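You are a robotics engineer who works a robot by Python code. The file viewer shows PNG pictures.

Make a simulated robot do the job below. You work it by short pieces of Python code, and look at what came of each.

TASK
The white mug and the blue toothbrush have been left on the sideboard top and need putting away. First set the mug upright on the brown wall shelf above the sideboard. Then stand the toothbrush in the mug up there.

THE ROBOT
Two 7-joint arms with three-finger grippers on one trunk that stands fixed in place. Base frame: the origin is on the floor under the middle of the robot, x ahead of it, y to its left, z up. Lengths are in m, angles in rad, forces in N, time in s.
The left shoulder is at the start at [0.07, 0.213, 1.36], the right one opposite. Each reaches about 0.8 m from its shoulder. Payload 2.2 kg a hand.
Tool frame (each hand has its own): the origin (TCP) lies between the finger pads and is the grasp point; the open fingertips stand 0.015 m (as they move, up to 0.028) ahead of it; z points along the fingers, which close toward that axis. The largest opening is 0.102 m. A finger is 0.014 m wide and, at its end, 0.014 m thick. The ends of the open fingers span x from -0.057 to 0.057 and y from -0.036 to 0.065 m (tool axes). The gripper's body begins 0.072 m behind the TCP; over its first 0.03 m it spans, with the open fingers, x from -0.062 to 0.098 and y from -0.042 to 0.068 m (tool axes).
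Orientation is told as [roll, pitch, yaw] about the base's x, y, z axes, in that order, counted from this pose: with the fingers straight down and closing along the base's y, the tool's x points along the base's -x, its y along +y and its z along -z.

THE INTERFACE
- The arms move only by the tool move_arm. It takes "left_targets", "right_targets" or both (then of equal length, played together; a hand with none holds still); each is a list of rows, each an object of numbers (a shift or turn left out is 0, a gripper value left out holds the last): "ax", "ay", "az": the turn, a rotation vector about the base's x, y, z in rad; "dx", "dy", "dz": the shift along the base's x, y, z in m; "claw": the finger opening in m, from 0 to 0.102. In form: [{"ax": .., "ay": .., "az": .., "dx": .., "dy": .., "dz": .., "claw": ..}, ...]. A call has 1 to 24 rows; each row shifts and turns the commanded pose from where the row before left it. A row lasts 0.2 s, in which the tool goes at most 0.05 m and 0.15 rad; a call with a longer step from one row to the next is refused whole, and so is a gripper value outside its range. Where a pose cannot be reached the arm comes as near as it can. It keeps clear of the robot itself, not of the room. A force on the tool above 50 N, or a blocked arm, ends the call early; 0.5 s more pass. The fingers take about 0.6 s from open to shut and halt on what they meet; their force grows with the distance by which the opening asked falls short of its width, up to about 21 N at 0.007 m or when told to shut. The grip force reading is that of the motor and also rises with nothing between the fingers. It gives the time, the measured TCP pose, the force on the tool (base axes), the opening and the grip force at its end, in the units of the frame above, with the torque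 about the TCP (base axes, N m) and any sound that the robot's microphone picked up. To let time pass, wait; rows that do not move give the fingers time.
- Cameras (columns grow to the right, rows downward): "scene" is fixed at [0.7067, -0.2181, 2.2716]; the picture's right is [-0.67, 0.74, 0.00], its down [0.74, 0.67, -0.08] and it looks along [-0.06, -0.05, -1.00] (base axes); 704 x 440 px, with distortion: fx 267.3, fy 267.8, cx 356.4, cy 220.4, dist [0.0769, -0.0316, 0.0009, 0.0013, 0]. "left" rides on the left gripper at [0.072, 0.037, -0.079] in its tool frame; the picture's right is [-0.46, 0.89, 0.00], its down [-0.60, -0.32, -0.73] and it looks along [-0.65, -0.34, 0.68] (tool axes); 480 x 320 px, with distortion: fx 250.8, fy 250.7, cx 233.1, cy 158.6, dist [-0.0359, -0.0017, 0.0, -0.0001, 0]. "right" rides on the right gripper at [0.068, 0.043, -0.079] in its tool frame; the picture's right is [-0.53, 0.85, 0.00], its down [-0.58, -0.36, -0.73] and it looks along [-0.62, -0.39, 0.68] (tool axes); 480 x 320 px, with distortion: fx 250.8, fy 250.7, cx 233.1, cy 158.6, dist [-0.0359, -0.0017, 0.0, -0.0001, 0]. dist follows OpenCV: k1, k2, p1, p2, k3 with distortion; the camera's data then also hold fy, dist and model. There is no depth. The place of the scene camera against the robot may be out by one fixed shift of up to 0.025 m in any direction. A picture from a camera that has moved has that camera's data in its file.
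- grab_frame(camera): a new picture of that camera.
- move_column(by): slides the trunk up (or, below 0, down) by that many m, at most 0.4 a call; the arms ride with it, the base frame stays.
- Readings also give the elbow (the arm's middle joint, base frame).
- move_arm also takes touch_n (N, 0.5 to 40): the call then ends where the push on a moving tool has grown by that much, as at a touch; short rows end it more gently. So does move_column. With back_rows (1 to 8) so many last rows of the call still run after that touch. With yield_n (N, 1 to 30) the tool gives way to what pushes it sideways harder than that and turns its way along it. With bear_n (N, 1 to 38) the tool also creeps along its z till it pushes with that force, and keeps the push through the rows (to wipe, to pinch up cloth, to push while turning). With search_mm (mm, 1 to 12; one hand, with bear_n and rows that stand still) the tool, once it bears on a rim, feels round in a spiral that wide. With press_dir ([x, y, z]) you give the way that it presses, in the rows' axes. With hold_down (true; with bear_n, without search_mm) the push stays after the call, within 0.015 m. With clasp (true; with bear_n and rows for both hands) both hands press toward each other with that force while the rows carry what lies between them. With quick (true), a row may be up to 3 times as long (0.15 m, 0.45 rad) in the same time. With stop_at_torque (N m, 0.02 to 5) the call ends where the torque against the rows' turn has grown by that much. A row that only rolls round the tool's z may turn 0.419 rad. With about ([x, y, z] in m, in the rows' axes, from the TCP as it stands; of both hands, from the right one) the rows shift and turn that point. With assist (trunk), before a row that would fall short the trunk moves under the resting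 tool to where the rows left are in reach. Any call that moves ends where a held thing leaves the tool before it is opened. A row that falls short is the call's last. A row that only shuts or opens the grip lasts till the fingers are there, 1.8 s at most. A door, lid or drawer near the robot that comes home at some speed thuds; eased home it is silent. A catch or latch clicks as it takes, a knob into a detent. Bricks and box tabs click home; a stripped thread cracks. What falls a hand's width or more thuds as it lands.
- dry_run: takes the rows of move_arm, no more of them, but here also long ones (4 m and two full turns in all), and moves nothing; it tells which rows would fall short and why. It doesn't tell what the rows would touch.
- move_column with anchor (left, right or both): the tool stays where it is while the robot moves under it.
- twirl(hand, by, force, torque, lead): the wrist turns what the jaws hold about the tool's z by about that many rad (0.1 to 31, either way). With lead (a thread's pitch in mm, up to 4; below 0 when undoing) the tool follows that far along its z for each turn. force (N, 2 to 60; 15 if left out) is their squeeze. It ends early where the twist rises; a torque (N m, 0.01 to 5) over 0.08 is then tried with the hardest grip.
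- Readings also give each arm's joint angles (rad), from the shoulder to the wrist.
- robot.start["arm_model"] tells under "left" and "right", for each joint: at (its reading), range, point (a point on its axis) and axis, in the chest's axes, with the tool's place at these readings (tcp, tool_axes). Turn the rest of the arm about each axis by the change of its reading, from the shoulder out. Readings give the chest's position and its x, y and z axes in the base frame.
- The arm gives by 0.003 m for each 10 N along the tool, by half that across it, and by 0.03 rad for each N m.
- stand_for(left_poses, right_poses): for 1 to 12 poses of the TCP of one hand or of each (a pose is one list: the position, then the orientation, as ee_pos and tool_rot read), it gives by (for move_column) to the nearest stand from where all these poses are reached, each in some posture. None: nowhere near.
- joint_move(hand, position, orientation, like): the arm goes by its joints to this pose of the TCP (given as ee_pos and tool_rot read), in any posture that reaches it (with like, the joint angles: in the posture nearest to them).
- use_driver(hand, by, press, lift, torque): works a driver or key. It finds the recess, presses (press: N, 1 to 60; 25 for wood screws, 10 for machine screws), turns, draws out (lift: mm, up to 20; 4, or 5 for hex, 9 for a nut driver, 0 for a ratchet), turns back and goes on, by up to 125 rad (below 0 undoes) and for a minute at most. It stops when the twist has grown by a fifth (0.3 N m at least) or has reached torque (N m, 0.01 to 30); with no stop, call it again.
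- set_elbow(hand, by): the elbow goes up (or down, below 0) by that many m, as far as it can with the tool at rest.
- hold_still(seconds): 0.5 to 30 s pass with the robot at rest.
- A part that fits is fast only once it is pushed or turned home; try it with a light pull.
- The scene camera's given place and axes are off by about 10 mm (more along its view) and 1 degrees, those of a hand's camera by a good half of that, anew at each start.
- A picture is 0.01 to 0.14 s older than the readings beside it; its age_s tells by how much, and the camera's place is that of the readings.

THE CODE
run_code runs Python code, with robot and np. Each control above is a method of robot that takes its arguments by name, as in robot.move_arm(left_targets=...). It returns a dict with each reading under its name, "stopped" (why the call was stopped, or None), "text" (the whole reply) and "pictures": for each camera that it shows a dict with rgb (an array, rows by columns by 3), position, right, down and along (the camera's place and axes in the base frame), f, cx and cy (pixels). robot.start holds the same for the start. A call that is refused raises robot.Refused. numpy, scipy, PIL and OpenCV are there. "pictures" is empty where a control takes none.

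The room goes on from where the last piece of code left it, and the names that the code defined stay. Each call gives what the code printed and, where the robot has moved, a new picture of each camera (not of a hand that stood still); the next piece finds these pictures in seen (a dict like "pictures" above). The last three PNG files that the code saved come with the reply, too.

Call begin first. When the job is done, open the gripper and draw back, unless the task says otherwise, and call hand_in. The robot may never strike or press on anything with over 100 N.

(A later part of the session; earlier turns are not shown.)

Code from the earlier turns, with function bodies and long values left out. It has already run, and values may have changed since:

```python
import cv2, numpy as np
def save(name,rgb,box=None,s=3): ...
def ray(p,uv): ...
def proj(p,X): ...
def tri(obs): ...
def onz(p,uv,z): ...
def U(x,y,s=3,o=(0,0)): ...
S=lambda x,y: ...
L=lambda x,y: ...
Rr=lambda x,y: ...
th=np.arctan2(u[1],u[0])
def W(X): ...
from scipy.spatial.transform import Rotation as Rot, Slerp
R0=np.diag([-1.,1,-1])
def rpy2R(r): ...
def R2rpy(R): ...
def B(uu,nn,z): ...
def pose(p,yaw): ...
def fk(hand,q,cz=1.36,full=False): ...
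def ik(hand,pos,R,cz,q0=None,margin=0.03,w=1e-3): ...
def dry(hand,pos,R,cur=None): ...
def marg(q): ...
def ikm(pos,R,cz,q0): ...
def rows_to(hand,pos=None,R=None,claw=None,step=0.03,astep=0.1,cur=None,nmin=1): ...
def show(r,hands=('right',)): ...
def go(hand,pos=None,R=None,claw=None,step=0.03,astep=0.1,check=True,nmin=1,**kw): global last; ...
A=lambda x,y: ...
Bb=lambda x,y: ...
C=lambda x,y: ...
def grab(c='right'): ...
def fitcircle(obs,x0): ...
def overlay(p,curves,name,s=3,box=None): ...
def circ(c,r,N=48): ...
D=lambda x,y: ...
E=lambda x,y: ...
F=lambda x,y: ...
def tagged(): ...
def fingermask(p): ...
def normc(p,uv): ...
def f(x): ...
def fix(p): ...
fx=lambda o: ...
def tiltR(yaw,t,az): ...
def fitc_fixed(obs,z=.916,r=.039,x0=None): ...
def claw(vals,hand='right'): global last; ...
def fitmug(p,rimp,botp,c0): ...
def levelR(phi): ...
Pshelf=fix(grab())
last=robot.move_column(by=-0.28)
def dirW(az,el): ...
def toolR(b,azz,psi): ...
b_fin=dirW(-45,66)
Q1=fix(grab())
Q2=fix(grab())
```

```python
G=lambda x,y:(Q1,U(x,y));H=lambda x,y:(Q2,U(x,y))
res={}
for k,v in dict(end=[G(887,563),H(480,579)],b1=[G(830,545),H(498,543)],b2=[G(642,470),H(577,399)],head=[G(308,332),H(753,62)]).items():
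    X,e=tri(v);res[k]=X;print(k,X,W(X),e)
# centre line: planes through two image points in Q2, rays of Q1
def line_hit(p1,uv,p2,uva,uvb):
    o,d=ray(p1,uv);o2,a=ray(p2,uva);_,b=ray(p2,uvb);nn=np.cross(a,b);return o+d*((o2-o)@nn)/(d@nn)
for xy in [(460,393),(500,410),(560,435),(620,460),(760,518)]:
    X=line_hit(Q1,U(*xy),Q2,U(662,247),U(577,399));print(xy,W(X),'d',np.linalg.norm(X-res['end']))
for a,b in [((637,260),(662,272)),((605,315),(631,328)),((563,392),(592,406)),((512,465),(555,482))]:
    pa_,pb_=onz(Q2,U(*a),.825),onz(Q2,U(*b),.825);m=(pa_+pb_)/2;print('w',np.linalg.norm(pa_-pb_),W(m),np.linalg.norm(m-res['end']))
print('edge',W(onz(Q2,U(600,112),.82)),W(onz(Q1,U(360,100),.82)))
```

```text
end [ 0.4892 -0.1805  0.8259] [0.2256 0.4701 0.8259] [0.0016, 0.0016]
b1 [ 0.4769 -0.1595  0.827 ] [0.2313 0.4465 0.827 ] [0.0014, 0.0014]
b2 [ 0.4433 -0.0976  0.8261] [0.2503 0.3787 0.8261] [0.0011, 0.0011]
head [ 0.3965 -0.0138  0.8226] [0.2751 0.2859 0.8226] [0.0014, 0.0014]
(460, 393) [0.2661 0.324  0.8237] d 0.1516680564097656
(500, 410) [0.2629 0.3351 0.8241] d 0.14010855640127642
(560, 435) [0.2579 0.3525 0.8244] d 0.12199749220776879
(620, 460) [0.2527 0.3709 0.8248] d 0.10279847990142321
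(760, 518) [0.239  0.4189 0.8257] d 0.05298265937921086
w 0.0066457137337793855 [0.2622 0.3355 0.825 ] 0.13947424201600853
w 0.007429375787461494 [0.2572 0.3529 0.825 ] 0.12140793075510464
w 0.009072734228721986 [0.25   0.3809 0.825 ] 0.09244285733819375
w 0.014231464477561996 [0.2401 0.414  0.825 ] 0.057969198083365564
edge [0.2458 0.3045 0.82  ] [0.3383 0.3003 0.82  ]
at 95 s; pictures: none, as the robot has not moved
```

```python
e0=B(.2256,.4695,0);e1=B(.2624,.3355,0);bd=(e1-e0)/np.linalg.norm(e1-e0)
azb=np.arctan2(bd[1],bd[0])
# tool direction at 60 deg must point to the head
v0=R0@np.array([.5,np.sqrt(3)/2,0]);yawb=azb-np.arctan2(v0[1],v0[0]);Rb=rpy2R([0,0,yawb]);print(yawb,Rb@[.5,.866,0],bd)
gp=e0+bd*.128;tb=gp-Rb@np.array([np.cos(np.radians(330)),np.sin(np.radians(330)),0])*.0038
go('right',tb+[0,0,.875],Rb,claw=.036,step=.012)
go('right',tb+[0,0,.862],Rb,step=.006)
p=fix(grab())
ln=np.array([e0+bd*d+[0,0,.8248] for d in np.arange(0,.19,.005)])
overlay(p,[(ln,(255,0,0))],'a.png')
```

```text
-0.02163973237163841 [-0.4811  0.8766  0.    ] [-0.4811  0.8766  0.    ]
t 96.8 stopped None chest 1.1182
  right [ 0.4318 -0.0647  0.8748] W [0.265  0.347  0.8748] rot [0.0, 0.002, -0.025] F [0.0, -0.3, -0.2] T [0.0, 0.01, 0.01] gap 0.0334 0.1
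   q [1.913, 0.396, -2.087, 1.869, -1.354, 1.131, -1.777] elbowW [0.0339 0.4612 1.2006]
   ["right joints allow a turn about the tool's z of: [5.061, -1.222]"]
t 97.9 stopped None chest 1.1182
  right [ 0.4287 -0.0668  0.8629] W [0.2613 0.3464 0.8629] rot [-0.002, 0.002, -0.025] F [-0.6, -0.1, -0.2] T [-0.03, 0.0, -0.01] gap 0.0334 0.1
   q [1.892, 0.394, -2.101, 1.873, -1.384, 1.112, -1.763] elbowW [0.0371 0.4619 1.1975]
   ["right joints allow a turn about the tool's z of: [5.061, -1.222]"]
at 98 s; pictures: scene, right, a.png
```

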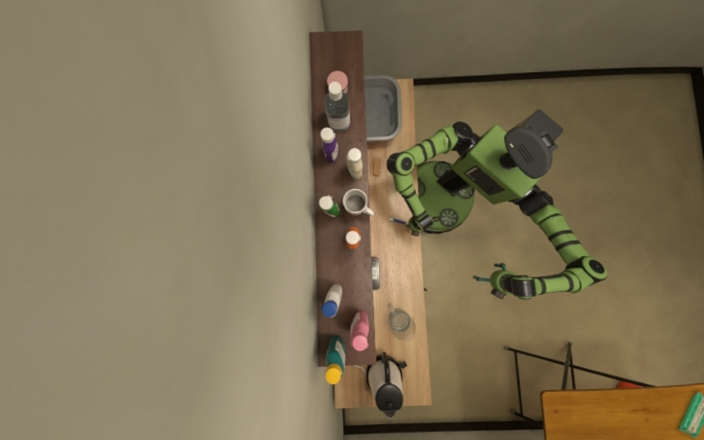

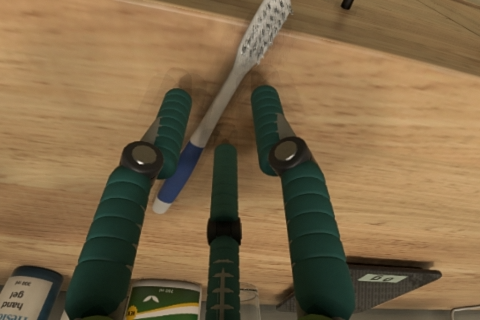

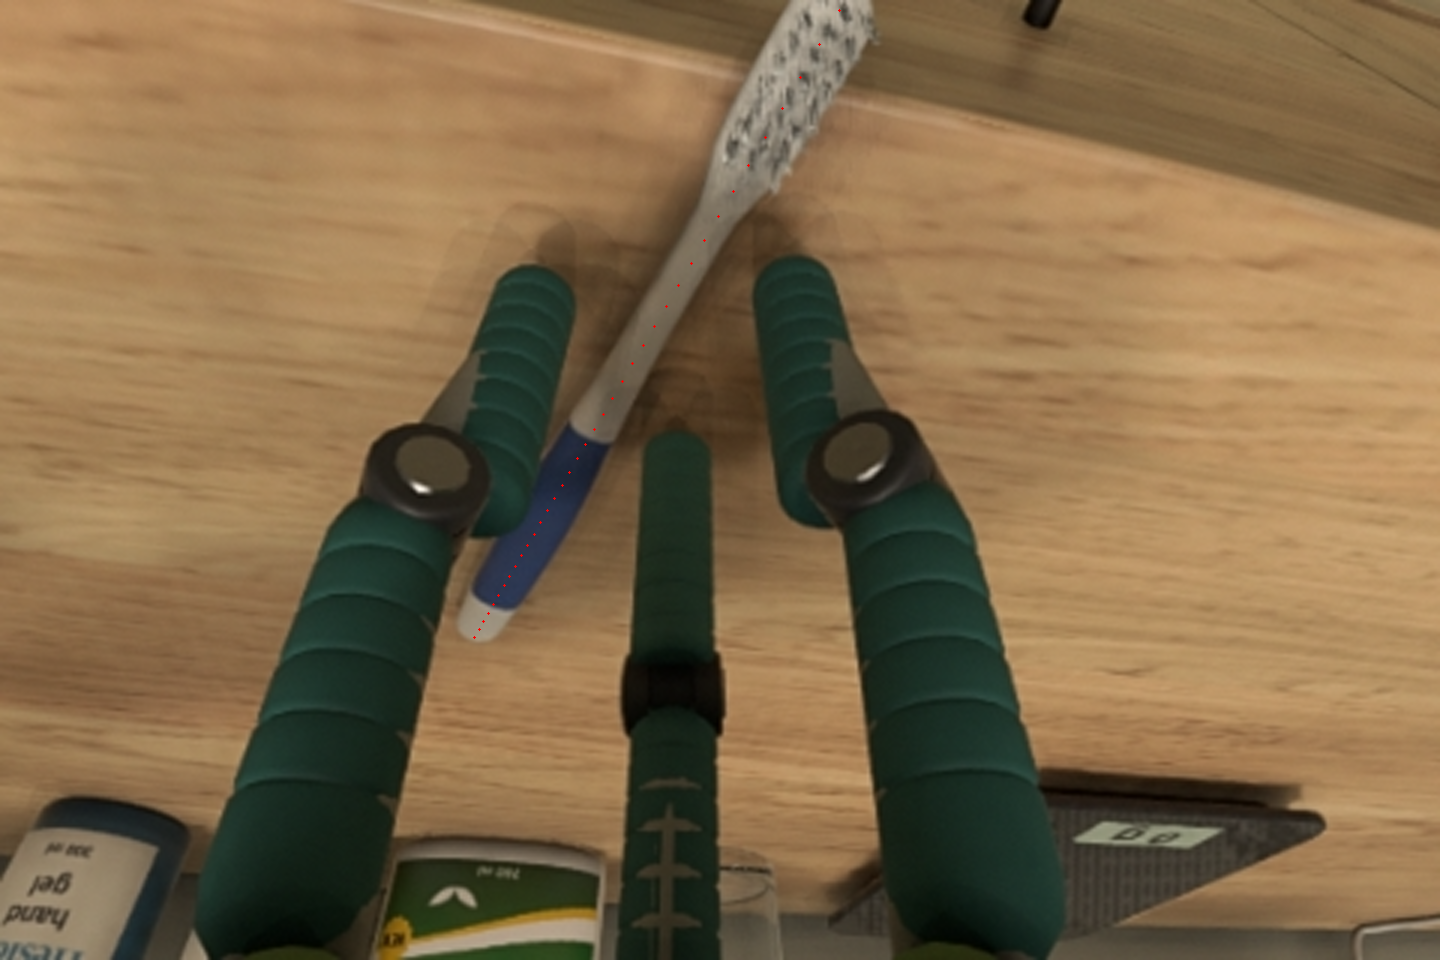

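```python
sh=B(.0016,.0004,0)
last=robot.move_arm(right_targets=[dict(dx=sh[0]/3,dy=sh[1]/3,dz=-.0025)]*3);show(last)
last=robot.move_arm(right_targets=[dict(dz=-.0008)]*14,touch_n=2.5);show(last)
last=robot.hold_still(seconds=.8);show(last)
p=fix(grab());overlay(p,[(ln,(255,0,0))],'a.png')
```

```text
t 99.0 stopped None chest 1.1182
  right [ 0.4304 -0.0677  0.8534] W [0.2619 0.3482 0.8534] rot [0.0, 0.002, -0.024] F [-0.1, -0.5, 1.5] T [0.02, -0.06, 0.04] gap 0.0334 0.1
   q [1.871, 0.387, -2.11, 1.859, -1.4, 1.1, -1.765] elbowW [0.0392 0.4618 1.1908]
   ["right joints allow a turn about the tool's z of: [4.887, -1.222]"]
t 101.7 stopped stopped in row 11 (right hand): the force on the tool changed by as much as was asked; the commanded pose now lies on the row's line, as far along as the tool got chest 1.1181
  right [ 0.432  -0.0668  0.847 ] W [0.2636 0.3487 0.847 ] rot [0.0, 0.002, -0.024] F [0.7, 0.3, 0.6] T [0.0, 0.0, 0.01] gap 0.0334 0.1
   q [1.857, 0.382, -2.115, 1.85, -1.41, 1.093, -1.763] elbowW [0.0395 0.4622 1.1877]
   ["right joints allow a turn about the tool's z of: [4.887, -1.222]", "stopped in row 11 (right hand): the force on the tool changed by as much as was asked; the commanded pose now lies on the row's line, as far along as the tool got"]
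t 102.5 stopped None chest 1.1182
  right [ 0.432  -0.0667  0.8471] W [0.2637 0.3486 0.8471] rot [0.0, 0.002, -0.024] F [-0.4, 0.5, -0.5] T [-0.01, 0.0, -0.03] gap 0.0334 0.1
   q [1.857, 0.382, -2.115, 1.85, -1.41, 1.093, -1.763] elbowW [0.0395 0.4622 1.1877]
at 103 s; pictures: scene, right, a.png
```

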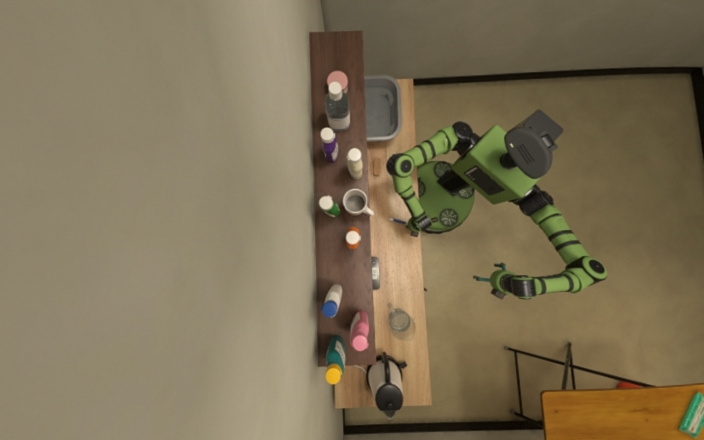

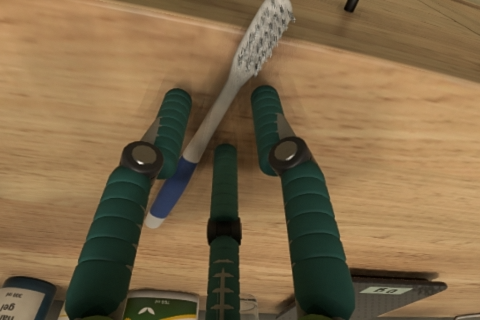

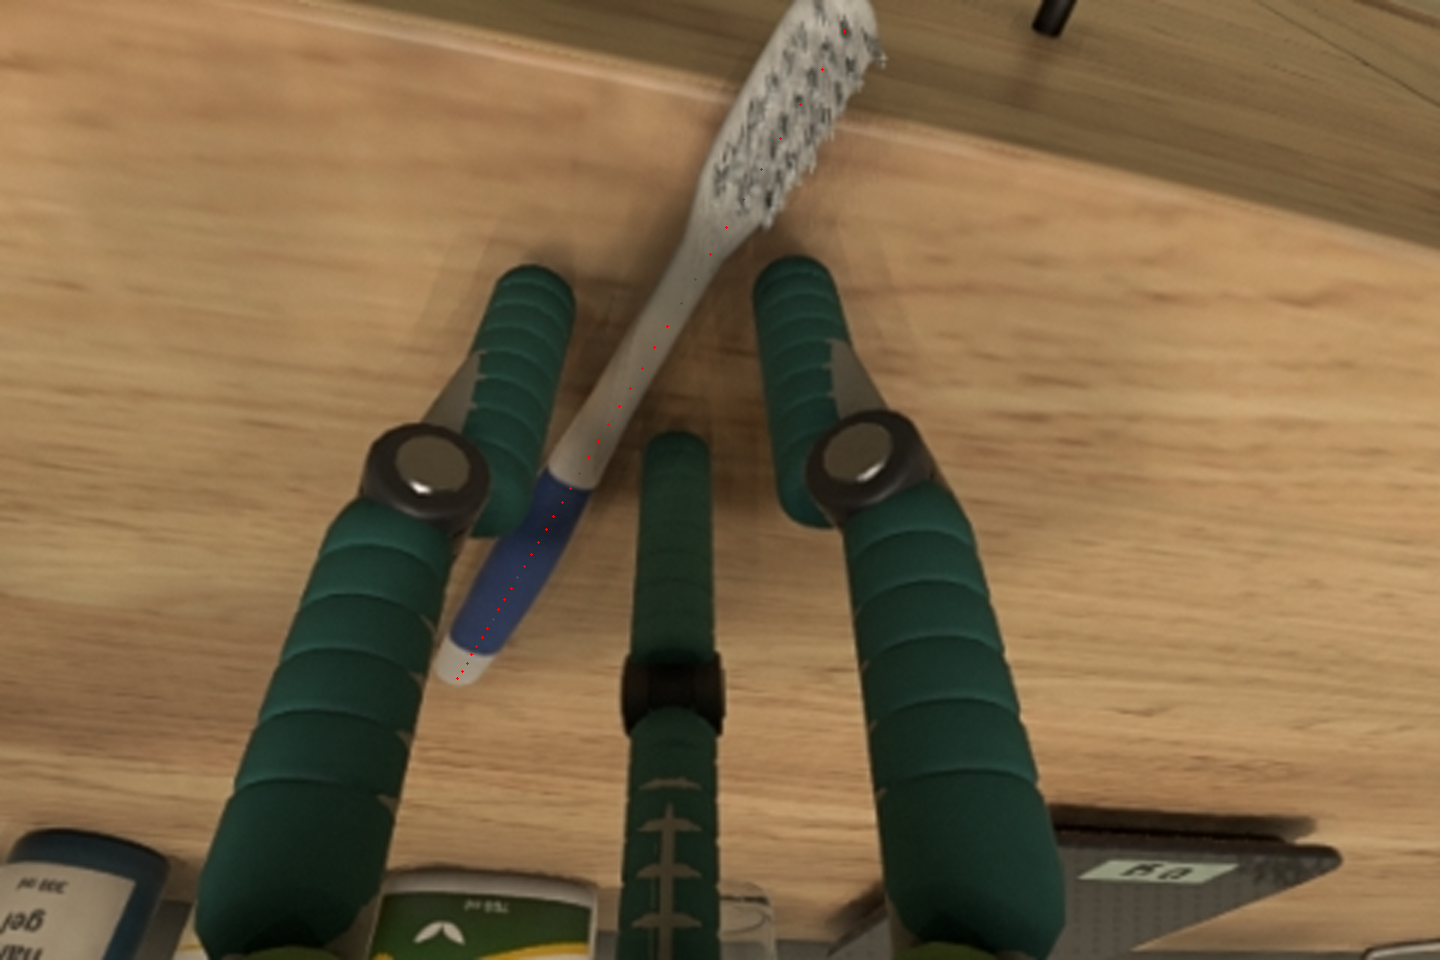

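```python
last=robot.move_arm(right_targets=[dict(claw=.028),dict(claw=.022,dz=-.0005),dict(claw=.018,dz=-.0005),dict(claw=.018),dict(claw=.018)]);show(last)
save('b.png',grab()['rgb'],(100,0,380,260),3)
claw([.014,.010,.006,.002,0,0,0])
p=fix(grab());overlay(p,[(ln,(255,0,0))],'a.png')
```

```text
t 104.1 stopped None chest 1.1182
  right [ 0.4319 -0.0666  0.8466] W [0.2637 0.3485 0.8466] rot [0.001, 0.0, -0.024] F [0.3, -0.4, 1.6] T [0.04, 0.02, -0.01] gap 0.0159 0.0
   q [1.855, 0.382, -2.115, 1.85, -1.414, 1.089, -1.761] elbowW [0.0408 0.4639 1.1888]
   ["right joints allow a turn about the tool's z of: [4.887, -1.222]"]
t 105.9 stopped None chest 1.1182
  right [ 0.4304 -0.0664  0.8464] W [0.2628 0.3473 0.8464] rot [0.001, 0.0, -0.024] F [0.3, 0.0, 3.2] T [-0.02, 0.03, 0.0] gap 0.013 15.9
   q [1.855, 0.382, -2.115, 1.852, -1.415, 1.089, -1.759] elbowW [0.0423 0.4631 1.183 ]
   ["right joints allow a turn about the tool's z of: [4.887, -1.222]"]
at 106 s; pictures: scene, right, b.png, a.png
```

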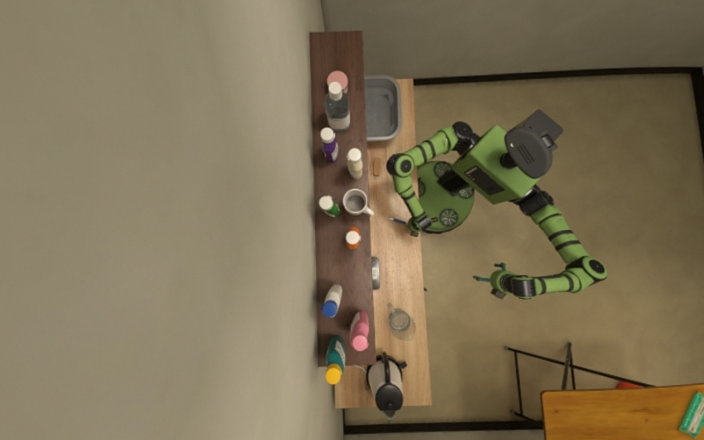

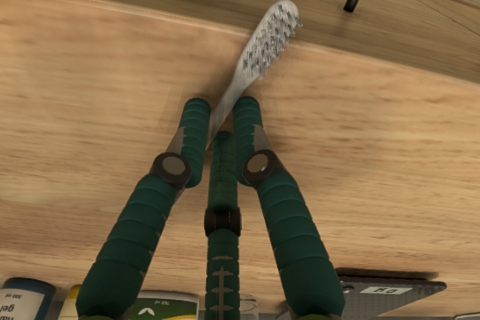

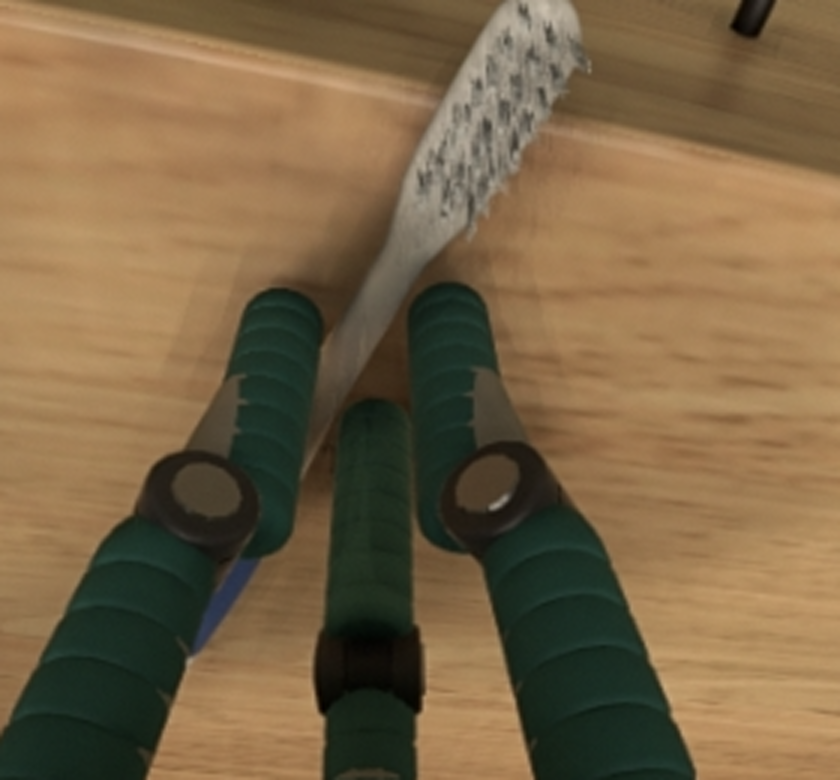

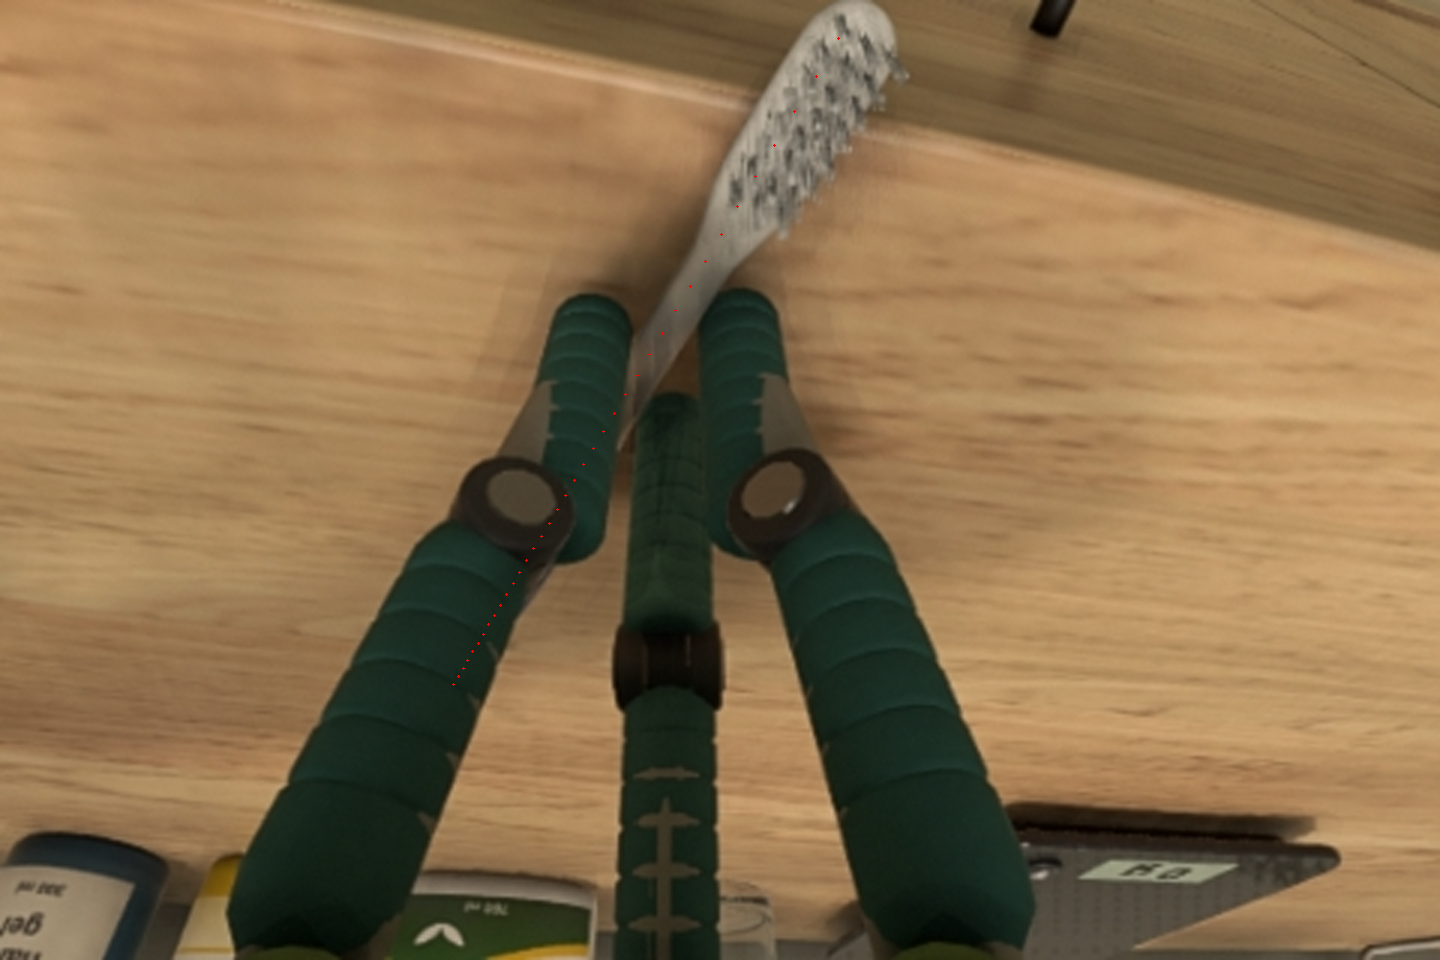

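```python
Pb0=p;Tb0=(np.array(last['right_ee_pos']),rpy2R(last['right_tool_rot']))
last=robot.move_arm(right_targets=[dict(dz=.002)]*3+[dict(dz=.004)]*4)
last=robot.hold_still(seconds=2);show(last)
p=fix(grab());save('a.png',np.hstack([Pb0['rgb'][0:220,150:330],p['rgb'][0:220,150:330]]),None,4)
save('c.png',grab('left')['rgb'],(40,80,240,280),4)
```

```text
t 109.7 stopped None chest 1.1182
  right [ 0.4335 -0.0663  0.8686] W [0.2651 0.3494 0.8686] rot [0.001, 0.0, -0.024] F [-0.2, 0.2, 0.0] T [0.03, -0.01, -0.02] gap 0.013 15.0
   q [1.892, 0.398, -2.084, 1.859, -1.374, 1.129, -1.778] elbowW [0.0353 0.4639 1.1972]
at 110 s; pictures: scene, right, a.png, c.png
```

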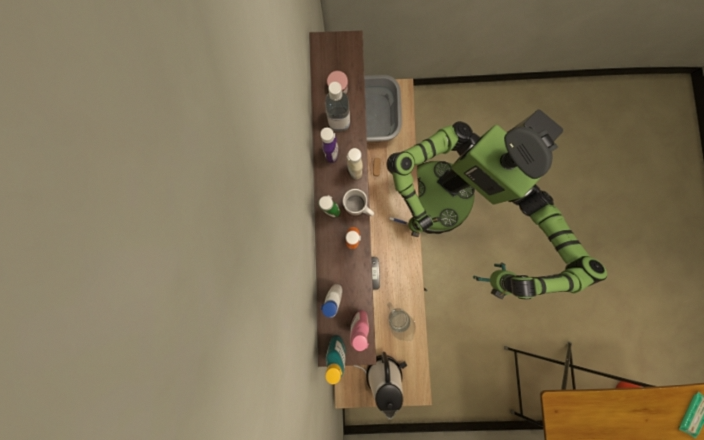

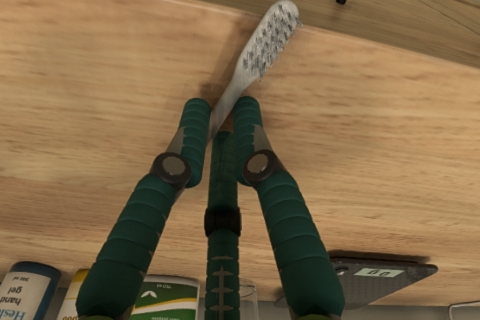

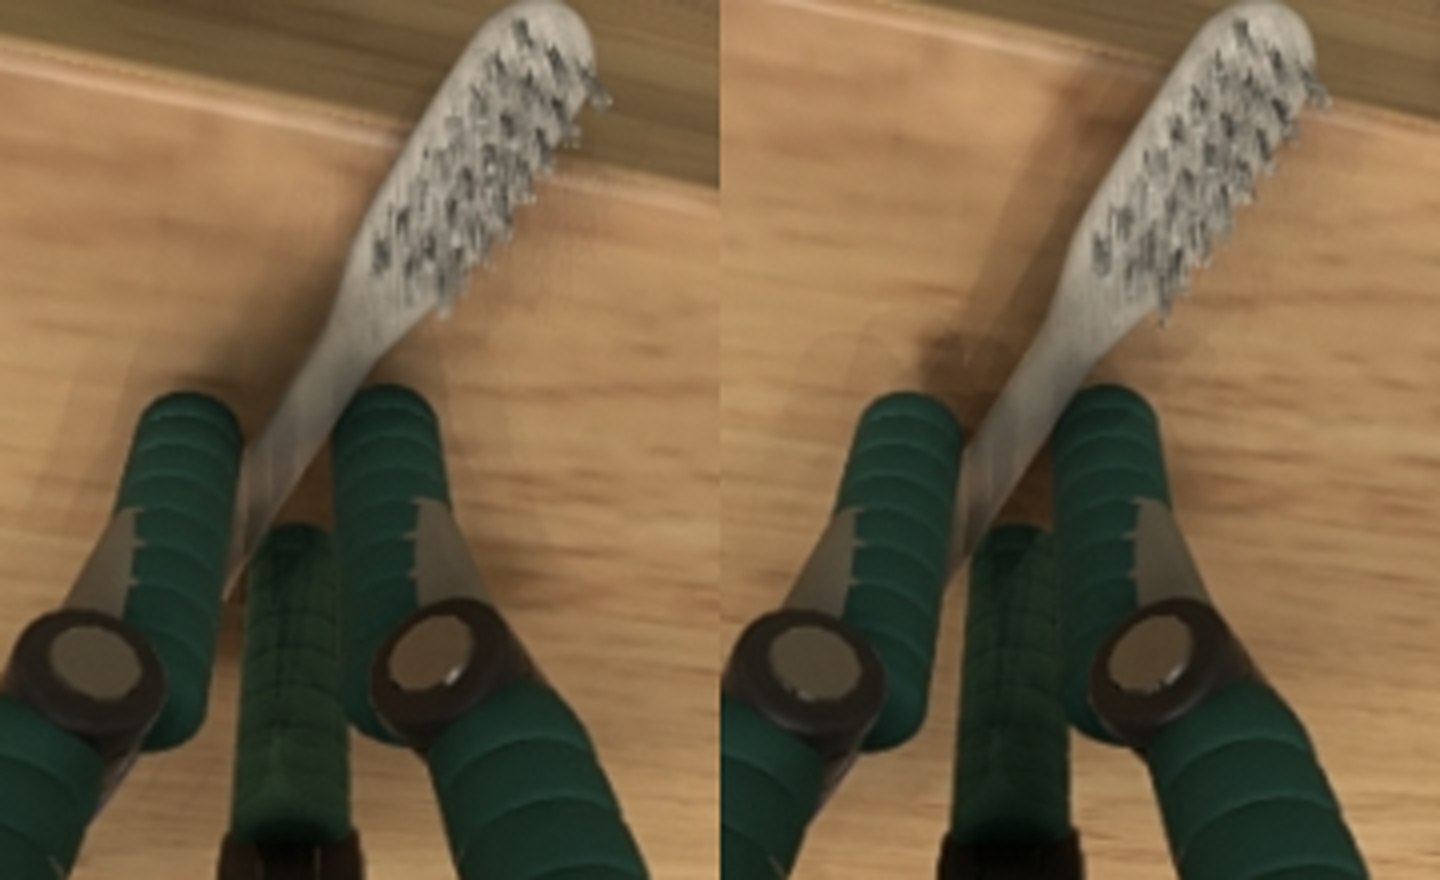

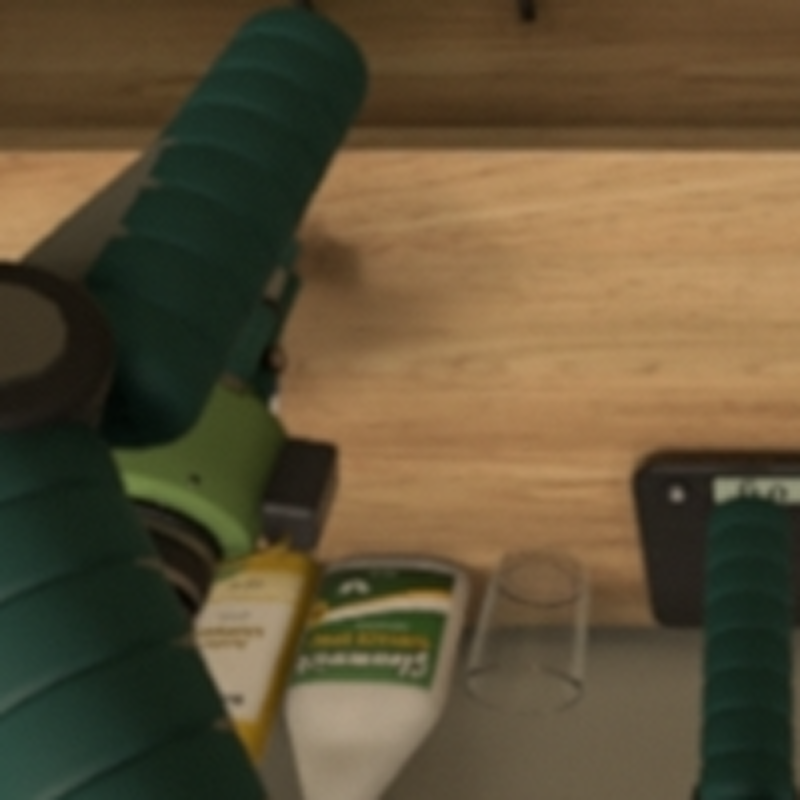

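```python
b_t=np.array([.5,np.sqrt(3)/2,0]);g_t=np.array([.0035*.866,-.0035*.5,.022]);foot_t=g_t-.127*b_t;head_t=g_t+.064*b_t
AL=-45
b_fin=dirW(AL,68);Rf=toolR(b_fin,-5,60);print(W(Rf[:,2]),Rf@b_t-b_fin)
mc=B(.2125,.6454,0);al=dirW(AL,0)
def tcp_for_foot(f,R=None): R=Rf if R is None else R; return np.array(f)-R@foot_t
p_hi=tcp_for_foot(mc+al*.004+[0,0,1.405]);p_lo=tcp_for_foot(mc-al*.012+[0,0,1.302]);print(W(p_hi),W(p_lo))
R2=Rot.from_rotvec([0,0,-1.57]).as_matrix()@Rb
Rmid=toolR(dirW(0,80),10,60)
way=[(np.array(last['right_ee_pos']),Rb,1.118),(B(.30,.39,1.0),Rb,1.118),(B(.32,.42,1.02),R2,1.118),(B(.27,.49,1.13),Rmid,1.118),(B(.25,.49,1.25),Rf,1.118),(B(.25,.49,1.52),Rf,1.39),(p_hi,Rf,1.39),(p_lo,Rf,1.39)]
q=np.array(last['right_joint angles'])
for (pa_,Ra,ca),(pb_,Rb_,cb) in zip(way[:-1],way[1:]):
    sl=Slerp([0,1],Rot.from_matrix([Ra,Rb_]))
    for t in np.linspace(0,1,7)[1:]:
        p=pa_+(pb_-pa_)*t;R=sl(t).as_matrix();cz=ca+(cb-ca)*t
        q,e=ik('right',p,R,cz,q);P=fk('right',q,cz,True)[2]
        if round(t*6)%2==0: print(q.round(2),round(e,3),'elb',W(P[3]).round(2),'wr',W(P[5]).round(2),'foot',W(p+R@foot_t).round(3),'head',W(p+R@head_t).round(3))
    print()
```

```text
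[-0.0833  0.9517 -0.2957] [-0.  0. -0.]
[0.1745 0.6604 1.5285] [0.1858 0.6491 1.4255]
[ 1.95  0.41 -2.03  1.79 -1.28  1.22 -1.87] 0.0 elb [0.03 0.46 1.21] wr [0.28 0.36 1.13] foot [0.24  0.484 0.89 ] head [0.29 0.3  0.89]
[ 2.    0.41 -1.97  1.7  -1.19  1.32 -1.96] 0.0 elb [0.03 0.45 1.23] wr [0.29 0.38 1.17] foot [0.251 0.498 0.934] head [0.302 0.314 0.934]
[ 2.05  0.39 -1.93  1.57 -1.12  1.42 -2.05] 0.0 elb [0.03 0.45 1.24] wr [0.3  0.39 1.21] foot [0.263 0.512 0.978] head [0.314 0.327 0.978]

[ 2.09  0.36 -1.99  1.51 -1.06  1.4  -1.59] 0.0 elb [0.03 0.44 1.25] wr [0.31 0.4  1.22] foot [0.214 0.487 0.985] head [0.35  0.353 0.985]
[ 2.13  0.32 -2.06  1.44 -1.    1.38 -1.14] 0.0 elb [0.04 0.43 1.26] wr [0.31 0.41 1.23] foot [0.19  0.439 0.991] head [0.374 0.39  0.991]
[ 2.17  0.28 -2.14  1.37 -0.92  1.37 -0.69] 0.0 elb [0.04 0.42 1.27] wr [0.32 0.42 1.23] foot [0.198 0.383 0.998] head [0.383 0.434 0.998]

[ 2.47  0.35 -2.29  1.82 -1.3   1.05  0.  ] 0.0 elb [-0.02  0.4   1.33] wr [0.25 0.36 1.25] foot [0.213 0.39  0.982] head [0.36  0.479 1.064]
[ 2.61  0.25 -2.38  2.07 -1.78  1.15  0.82] 0.0 elb [-0.01  0.36  1.36] wr [0.22 0.31 1.22] foot [0.245 0.426 0.978] head [0.323 0.509 1.132]
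[ 2.58  0.03 -2.46  2.08 -1.96  1.5   1.41] 0.0 elb [0.04 0.32 1.36] wr [0.23 0.28 1.17] foot [0.277 0.489 1.001] head [0.277 0.522 1.189]

[ 2.64  0.07 -2.41  1.98 -1.83  1.53  1.33] 0.0 elb [0.02 0.32 1.37] wr [0.25 0.28 1.21] foot [0.28  0.484 1.042] head [0.263 0.525 1.228]
[ 2.69  0.09 -2.37  1.86 -1.71  1.58  1.25] 0.0 elb [0.   0.31 1.38] wr [0.26 0.28 1.26] foot [0.282 0.48  1.084] head [0.249 0.527 1.266]
[ 2.72  0.09 -2.34  1.71 -1.61  1.65  1.17] 0.0 elb [-0.    0.31  1.39] wr [0.27 0.29 1.31] foot [0.285 0.478 1.127] head [0.235 0.528 1.304]

[ 2.72  0.09 -2.34  1.72 -1.61  1.65  1.17] 0.0 elb [-0.    0.31  1.48] wr [0.27 0.29 1.4 ] foot [0.285 0.478 1.217] head [0.235 0.528 1.394]
[ 2.72  0.09 -2.34  1.72 -1.61  1.64  1.17] 0.0 elb [-0.    0.31  1.57] wr [0.27 0.29 1.49] foot [0.285 0.478 1.307] head [0.235 0.528 1.484]
[ 2.72  0.09 -2.34  1.72 -1.61  1.64  1.17] 0.0 elb [-0.    0.31  1.66] wr [0.27 0.29 1.58] foot [0.285 0.478 1.397] head [0.235 0.528 1.574]

[ 2.72  0.22 -2.43  1.74 -1.71  1.56  1.12] 0.0 elb [-0.03  0.33  1.65] wr [0.24 0.34 1.59] foot [0.26  0.535 1.399] head [0.209 0.585 1.576]
[ 2.71  0.33 -2.52  1.72 -1.81  1.47  1.04] 0.0 elb [-0.05  0.36  1.65] wr [0.22 0.4  1.59] foot [0.235 0.591 1.402] head [0.184 0.642 1.579]
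[ 2.67  0.46 -2.54  1.65 -1.94  1.42  0.94] 0.0 elb [-0.08  0.39  1.63] wr [0.19 0.46 1.59] foot [0.21  0.648 1.405] head [0.159 0.699 1.582]

[ 2.62  0.48 -2.54  1.72 -1.99  1.44  1.04] 0.0 elb [-0.07  0.4   1.62] wr [0.2  0.45 1.56] foot [0.213 0.644 1.371] head [0.163 0.695 1.548]
[ 2.57  0.48 -2.54  1.78 -2.03  1.47  1.14] 0.0 elb [-0.06  0.41  1.61] wr [0.2  0.45 1.52] foot [0.217 0.641 1.336] head [0.167 0.691 1.513]
[ 2.5   0.48 -2.54  1.83 -2.08  1.49  1.23] 0.0 elb [-0.05  0.42  1.6 ] wr [0.2  0.45 1.49] foot [0.221 0.637 1.302] head [0.17  0.688 1.479]
at 110 s; pictures: none, as the robot has not moved
```

```python
go('right',B(.30,.39,1.0),Rb,step=.02)
go('right',B(.32,.42,1.03),R2,step=.02,astep=.08)
go('right',B(.27,.49,1.13),Rmid,step=.02,astep=.08)
save('c.png',grab('left')['rgb'],None,2)
```

```text
t 111.9 stopped None chest 1.1181
  right [ 0.4869 -0.0704  0.9997] W [0.3006 0.3895 0.9997] rot [0.002, -0.002, -0.015] F [-0.7, -0.2, 0.2] T [0.0, 0.01, -0.07] gap 0.013 15.6
   q [2.046, 0.391, -1.923, 1.576, -1.129, 1.424, -2.053] elbowW [0.0272 0.4482 1.2417]
   ["right joints allow a turn about the tool's z of: [5.411, -1.047]"]
t 116.5 stopped None chest 1.1178
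  right [ 0.5207 -0.0787  1.0294] W [0.319  0.419  1.0294] rot [-0.004, 0.003, -1.594] F [1.2, -0.9, 0.4] T [0.01, 0.01, 0.01] gap 0.013 15.7
   q [2.189, 0.276, -2.14, 1.367, -0.899, 1.382, -0.696] elbowW [0.0448 0.4197 1.277 ]
   ["right joints allow a turn about the tool's z of: [3.84, -2.443]"]
t 121.4 stopped None chest 1.1193
  right [ 0.5345 -0.1638  1.1322] W [0.2697 0.4897 1.1322] rot [1.37, 0.547, -2.298] F [-0.2, 0.2, 0.1] T [0.0, 0.01, 0.0] gap 0.0125 15.1
   q [2.419, 0.204, -2.29, 2.082, -2.1, 1.728, 1.309] elbowW [0.027  0.3768 1.333 ]
   ["right joints allow a turn about the tool's z of: [1.92, -4.363]"]
at 121 s; pictures: scene, right, c.png
```

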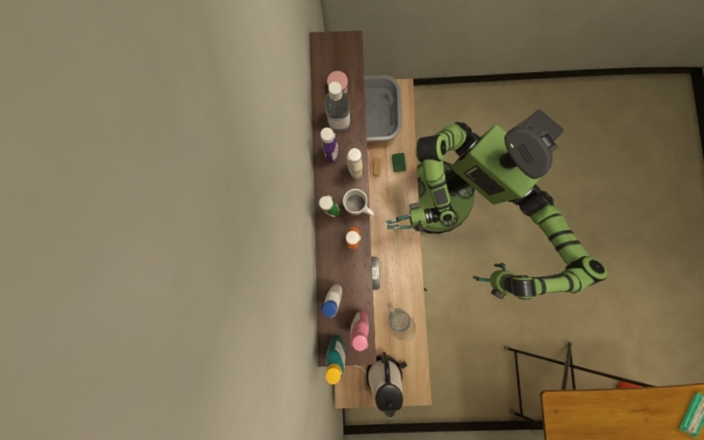

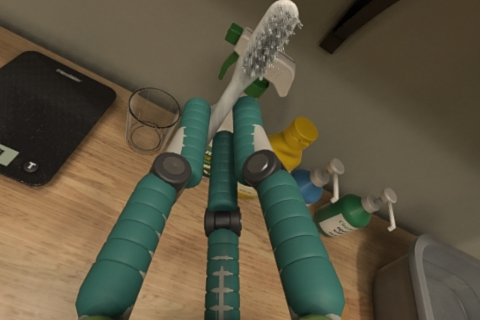

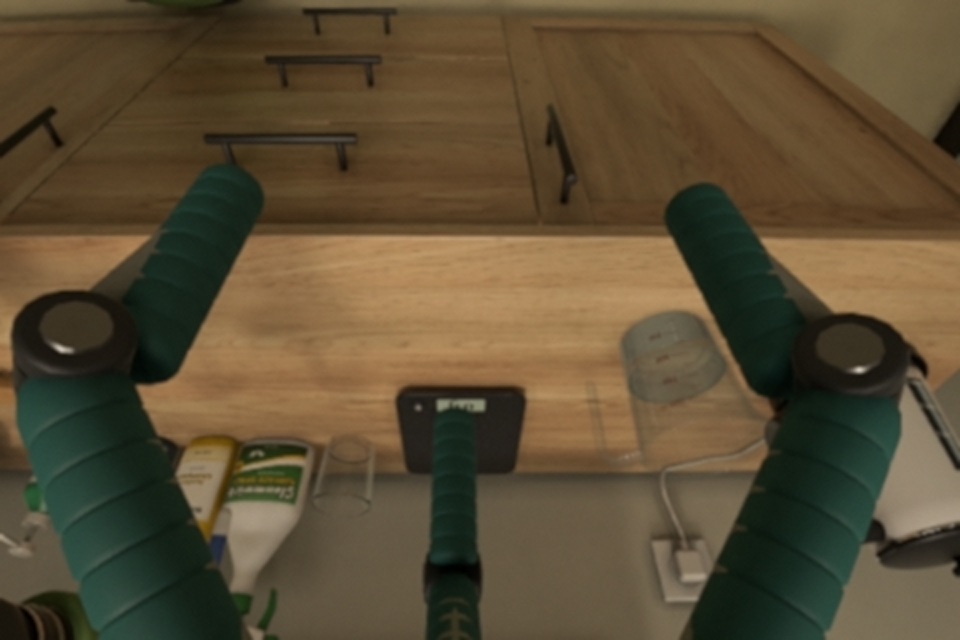

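```python
go('right',B(.25,.49,1.25),Rf,step=.02,astep=.08)
last=robot.move_column(by=0.27);show(last,('left','right'))
for yaw,t,az in [(-.6,45,-30),(-.5,45,-30),(-.7,50,-35),(-.4,45,-30)]:
    Rl=tiltR(yaw,np.radians(t),th-np.pi/2+np.radians(az))
    tx=robot.dry_run(left_targets=rows_to('left',B(.50,.27,1.50),Rl,step=.04))['text'];print(yaw,t,az,tx)
```

```text
t 123.1 stopped None chest 1.1192
  right [ 0.5189 -0.1796  1.2486] W [0.2475 0.4902 1.2486] rot [1.163, 0.724, -2.741] F [0.9, 0.1, 0.2] T [-0.02, 0.01, -0.02] gap 0.0125 15.4
   q [2.552, 0.229, -2.114, 1.726, -1.792, 1.871, 1.147] elbowW [0.0013 0.3595 1.36  ]
   ["right joints allow a turn about the tool's z of: [1.92, -4.014]"]
t 126.7 stopped None chest 1.3881
  left [0.4281 0.2761 1.3904] W [0.4995 0.0998 1.3904] rot [0.001, 0.003, -0.301] F [-1.0, 0.3, -0.6] T [0.01, -0.02, -0.02] gap 0.0999 0.0
   q [2.363, 0.942, -1.915, 1.717, -1.079, 1.817, -2.686] elbowW [ 0.4618 -0.165   1.5252]
  right [ 0.5185 -0.1796  1.5156] W [0.2472 0.4899 1.5156] rot [1.165, 0.725, -2.741] F [1.0, 0.0, 0.5] T [-0.03, 0.0, -0.03] gap 0.0125 15.2
   q [2.56, 0.223, -2.128, 1.73, -1.782, 1.861, 1.152] elbowW [-0.001   0.3552  1.6306]
-0.6 45 -30 every row is in reach
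-0.5 45 -30 every row is in reach
-0.7 50 -35 every row is in reach
-0.4 45 -30 every row is in reach
at 127 s; pictures: scene, right, left
```

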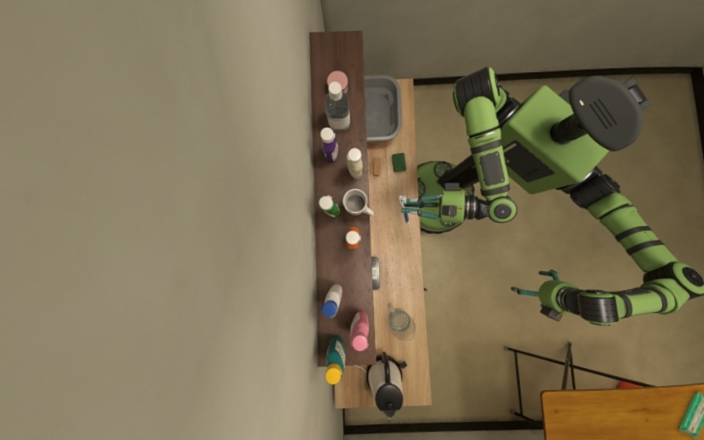

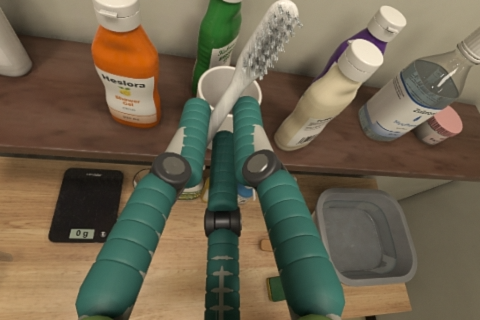

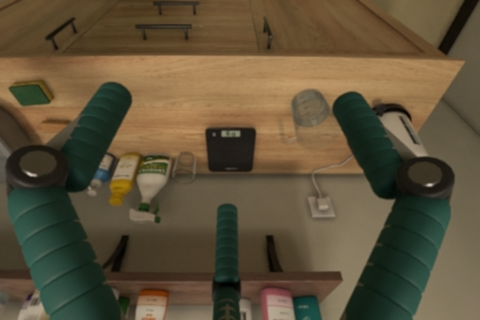

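```python
Rl=tiltR(-.7,np.radians(45),th-np.pi/2+np.radians(-32))
go('left',B(.52,.29,1.49),Rl,step=.03)
def brushline():
    R=rpy2R(last['right_tool_rot']);p=np.array(last['right_ee_pos'])
    return np.array([p+R@(foot_t+b_t*d) for d in np.linspace(0,.19,20)])
rim=circ(mc+[0,0,1.386],.039)
pl=grab('left');overlay(pl,[(brushline(),(255,0,0)),(rim,(255,0,0))],'c.png')
overlay(fix(grab()),[(brushline(),(255,0,0)),(rim,(255,0,0))],'a.png')
```

```text
DRY: left hand would fall short: row 8, 9 (row 8: joint 6, 7 at its end (1 is at the shoulder); short by 0.013 m and 0.052 rad; another posture of the arm reaches the last pose; with assist the robot looks for a place from which the rows are in reach)
at 127 s; pictures: scene, c.png, a.png
```

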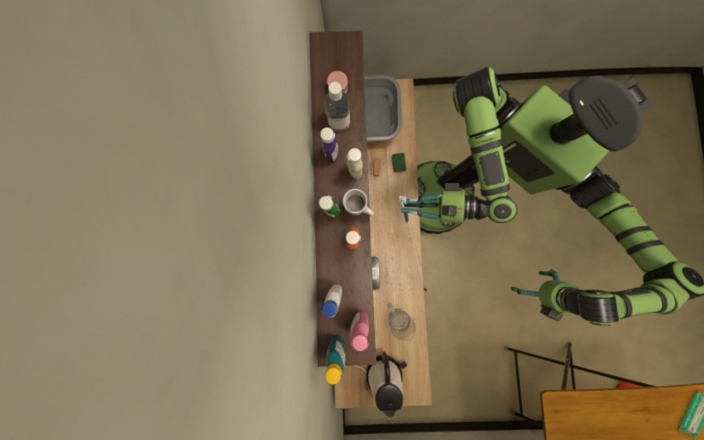

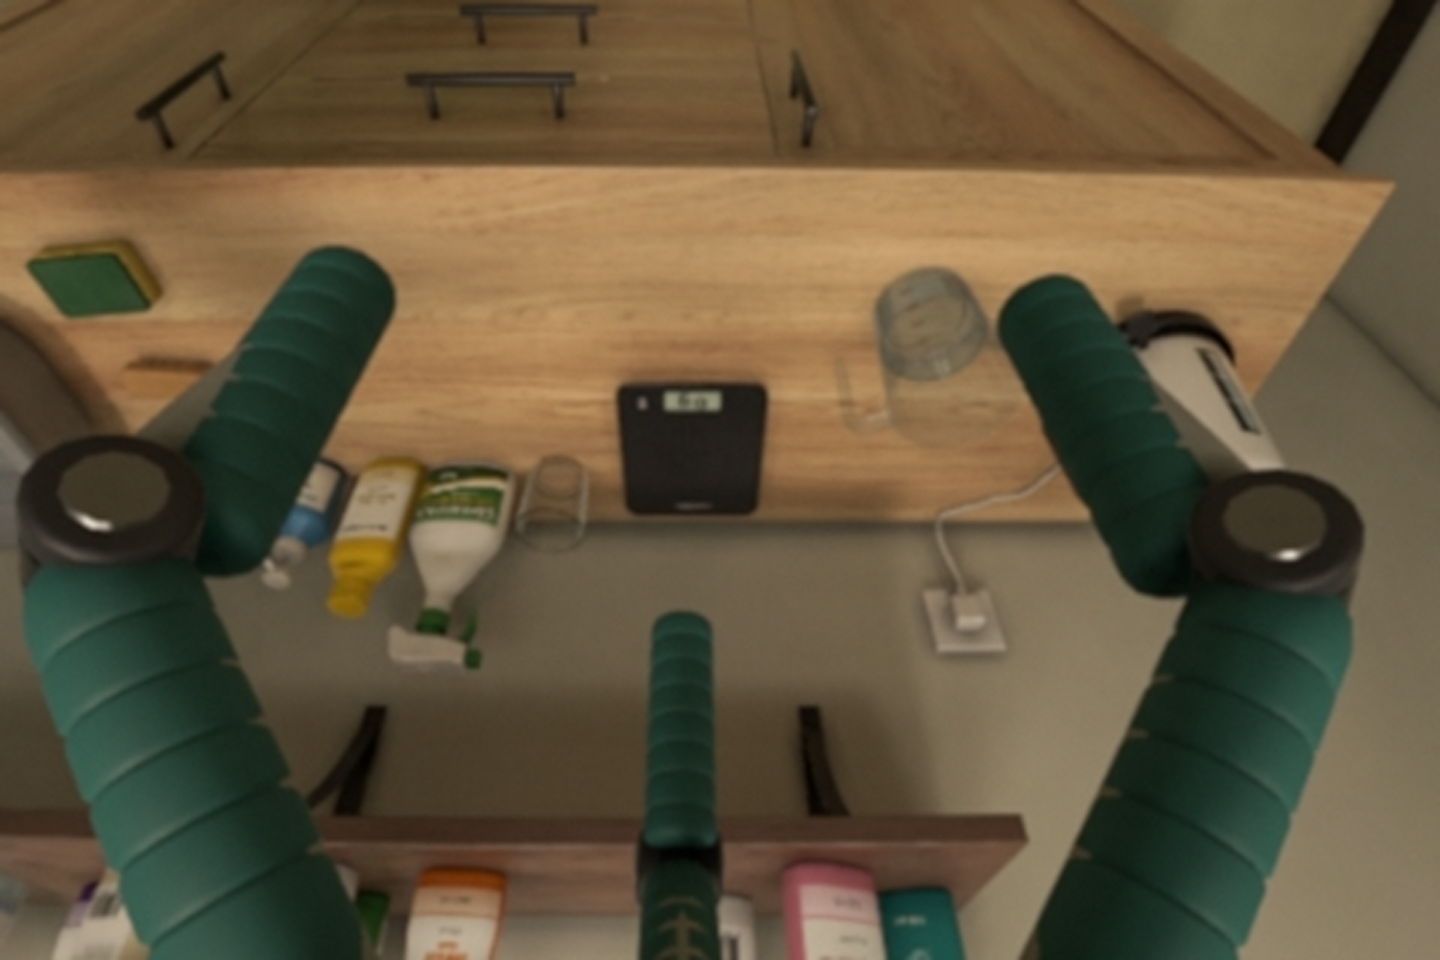

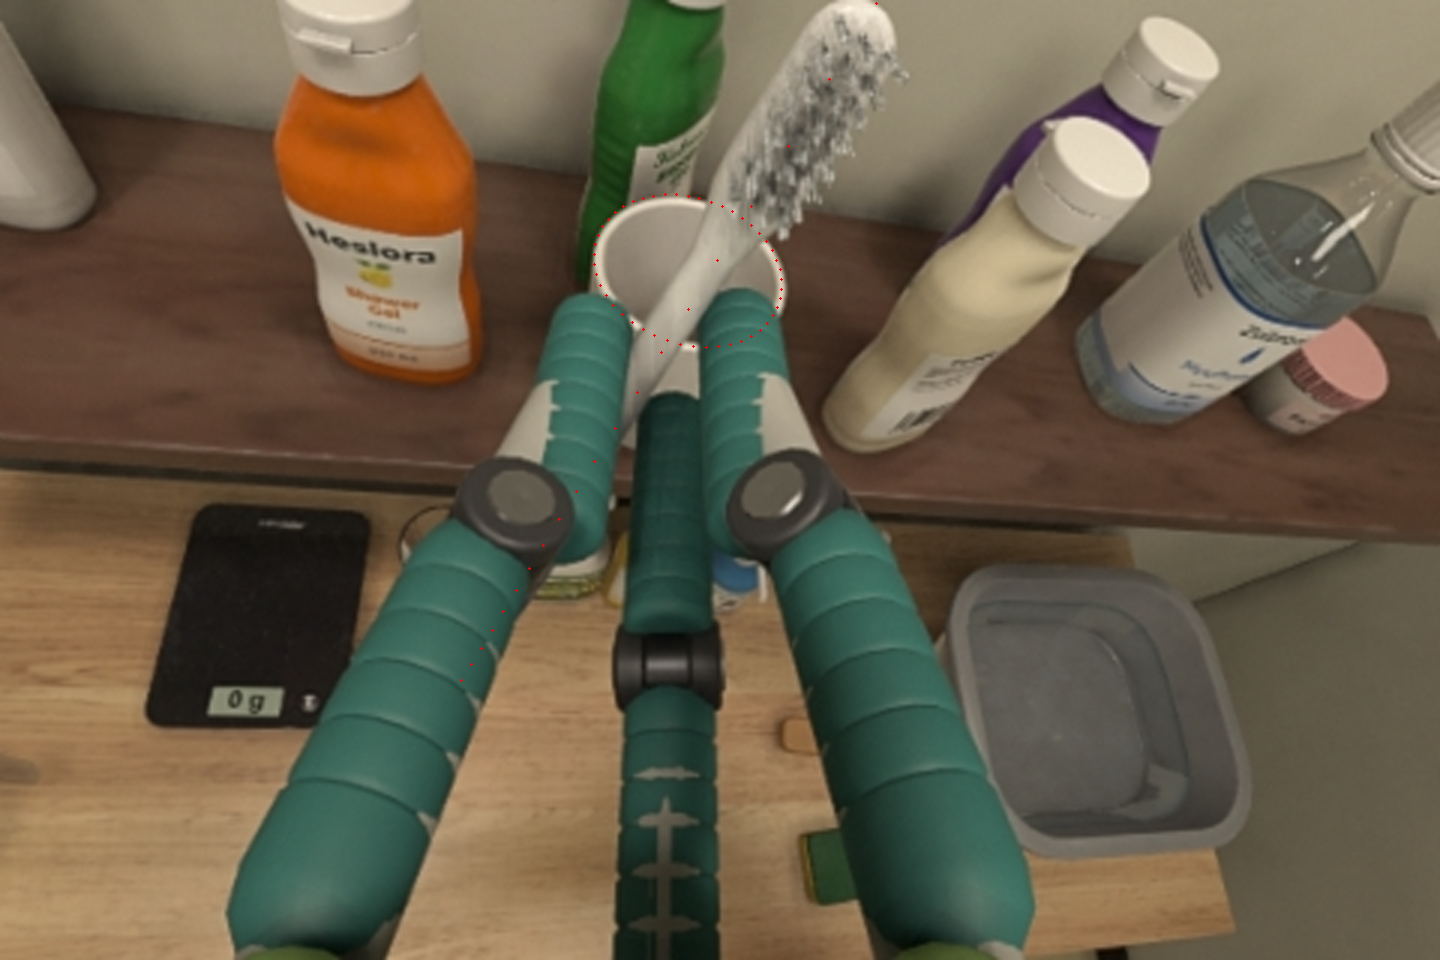

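```python
Rl=tiltR(-.5,np.radians(45),th-np.pi/2+np.radians(-30))
go('left',B(.50,.27,1.50),Rl,step=.04)
pl=grab('left');overlay(pl,[(brushline(),(255,0,0)),(rim,(255,0,0))],'c.png')
```

```text
t 129.2 stopped None chest 1.3881
  left [0.5469 0.156  1.5005] W [0.5012 0.2687 1.5005] rot [-0.634, -0.499, -0.329] F [-0.5, -0.1, -0.5] T [-0.03, 0.01, -0.03] gap 0.0999 0.0
   q [2.072, 0.712, -1.491, 1.131, -0.824, 1.515, -3.012] elbowW [ 0.4756 -0.0795  1.5075]
   ["left joints allow a turn about the tool's z of: [0.0, -6.283]"]
at 129 s; pictures: scene, left, c.png
```

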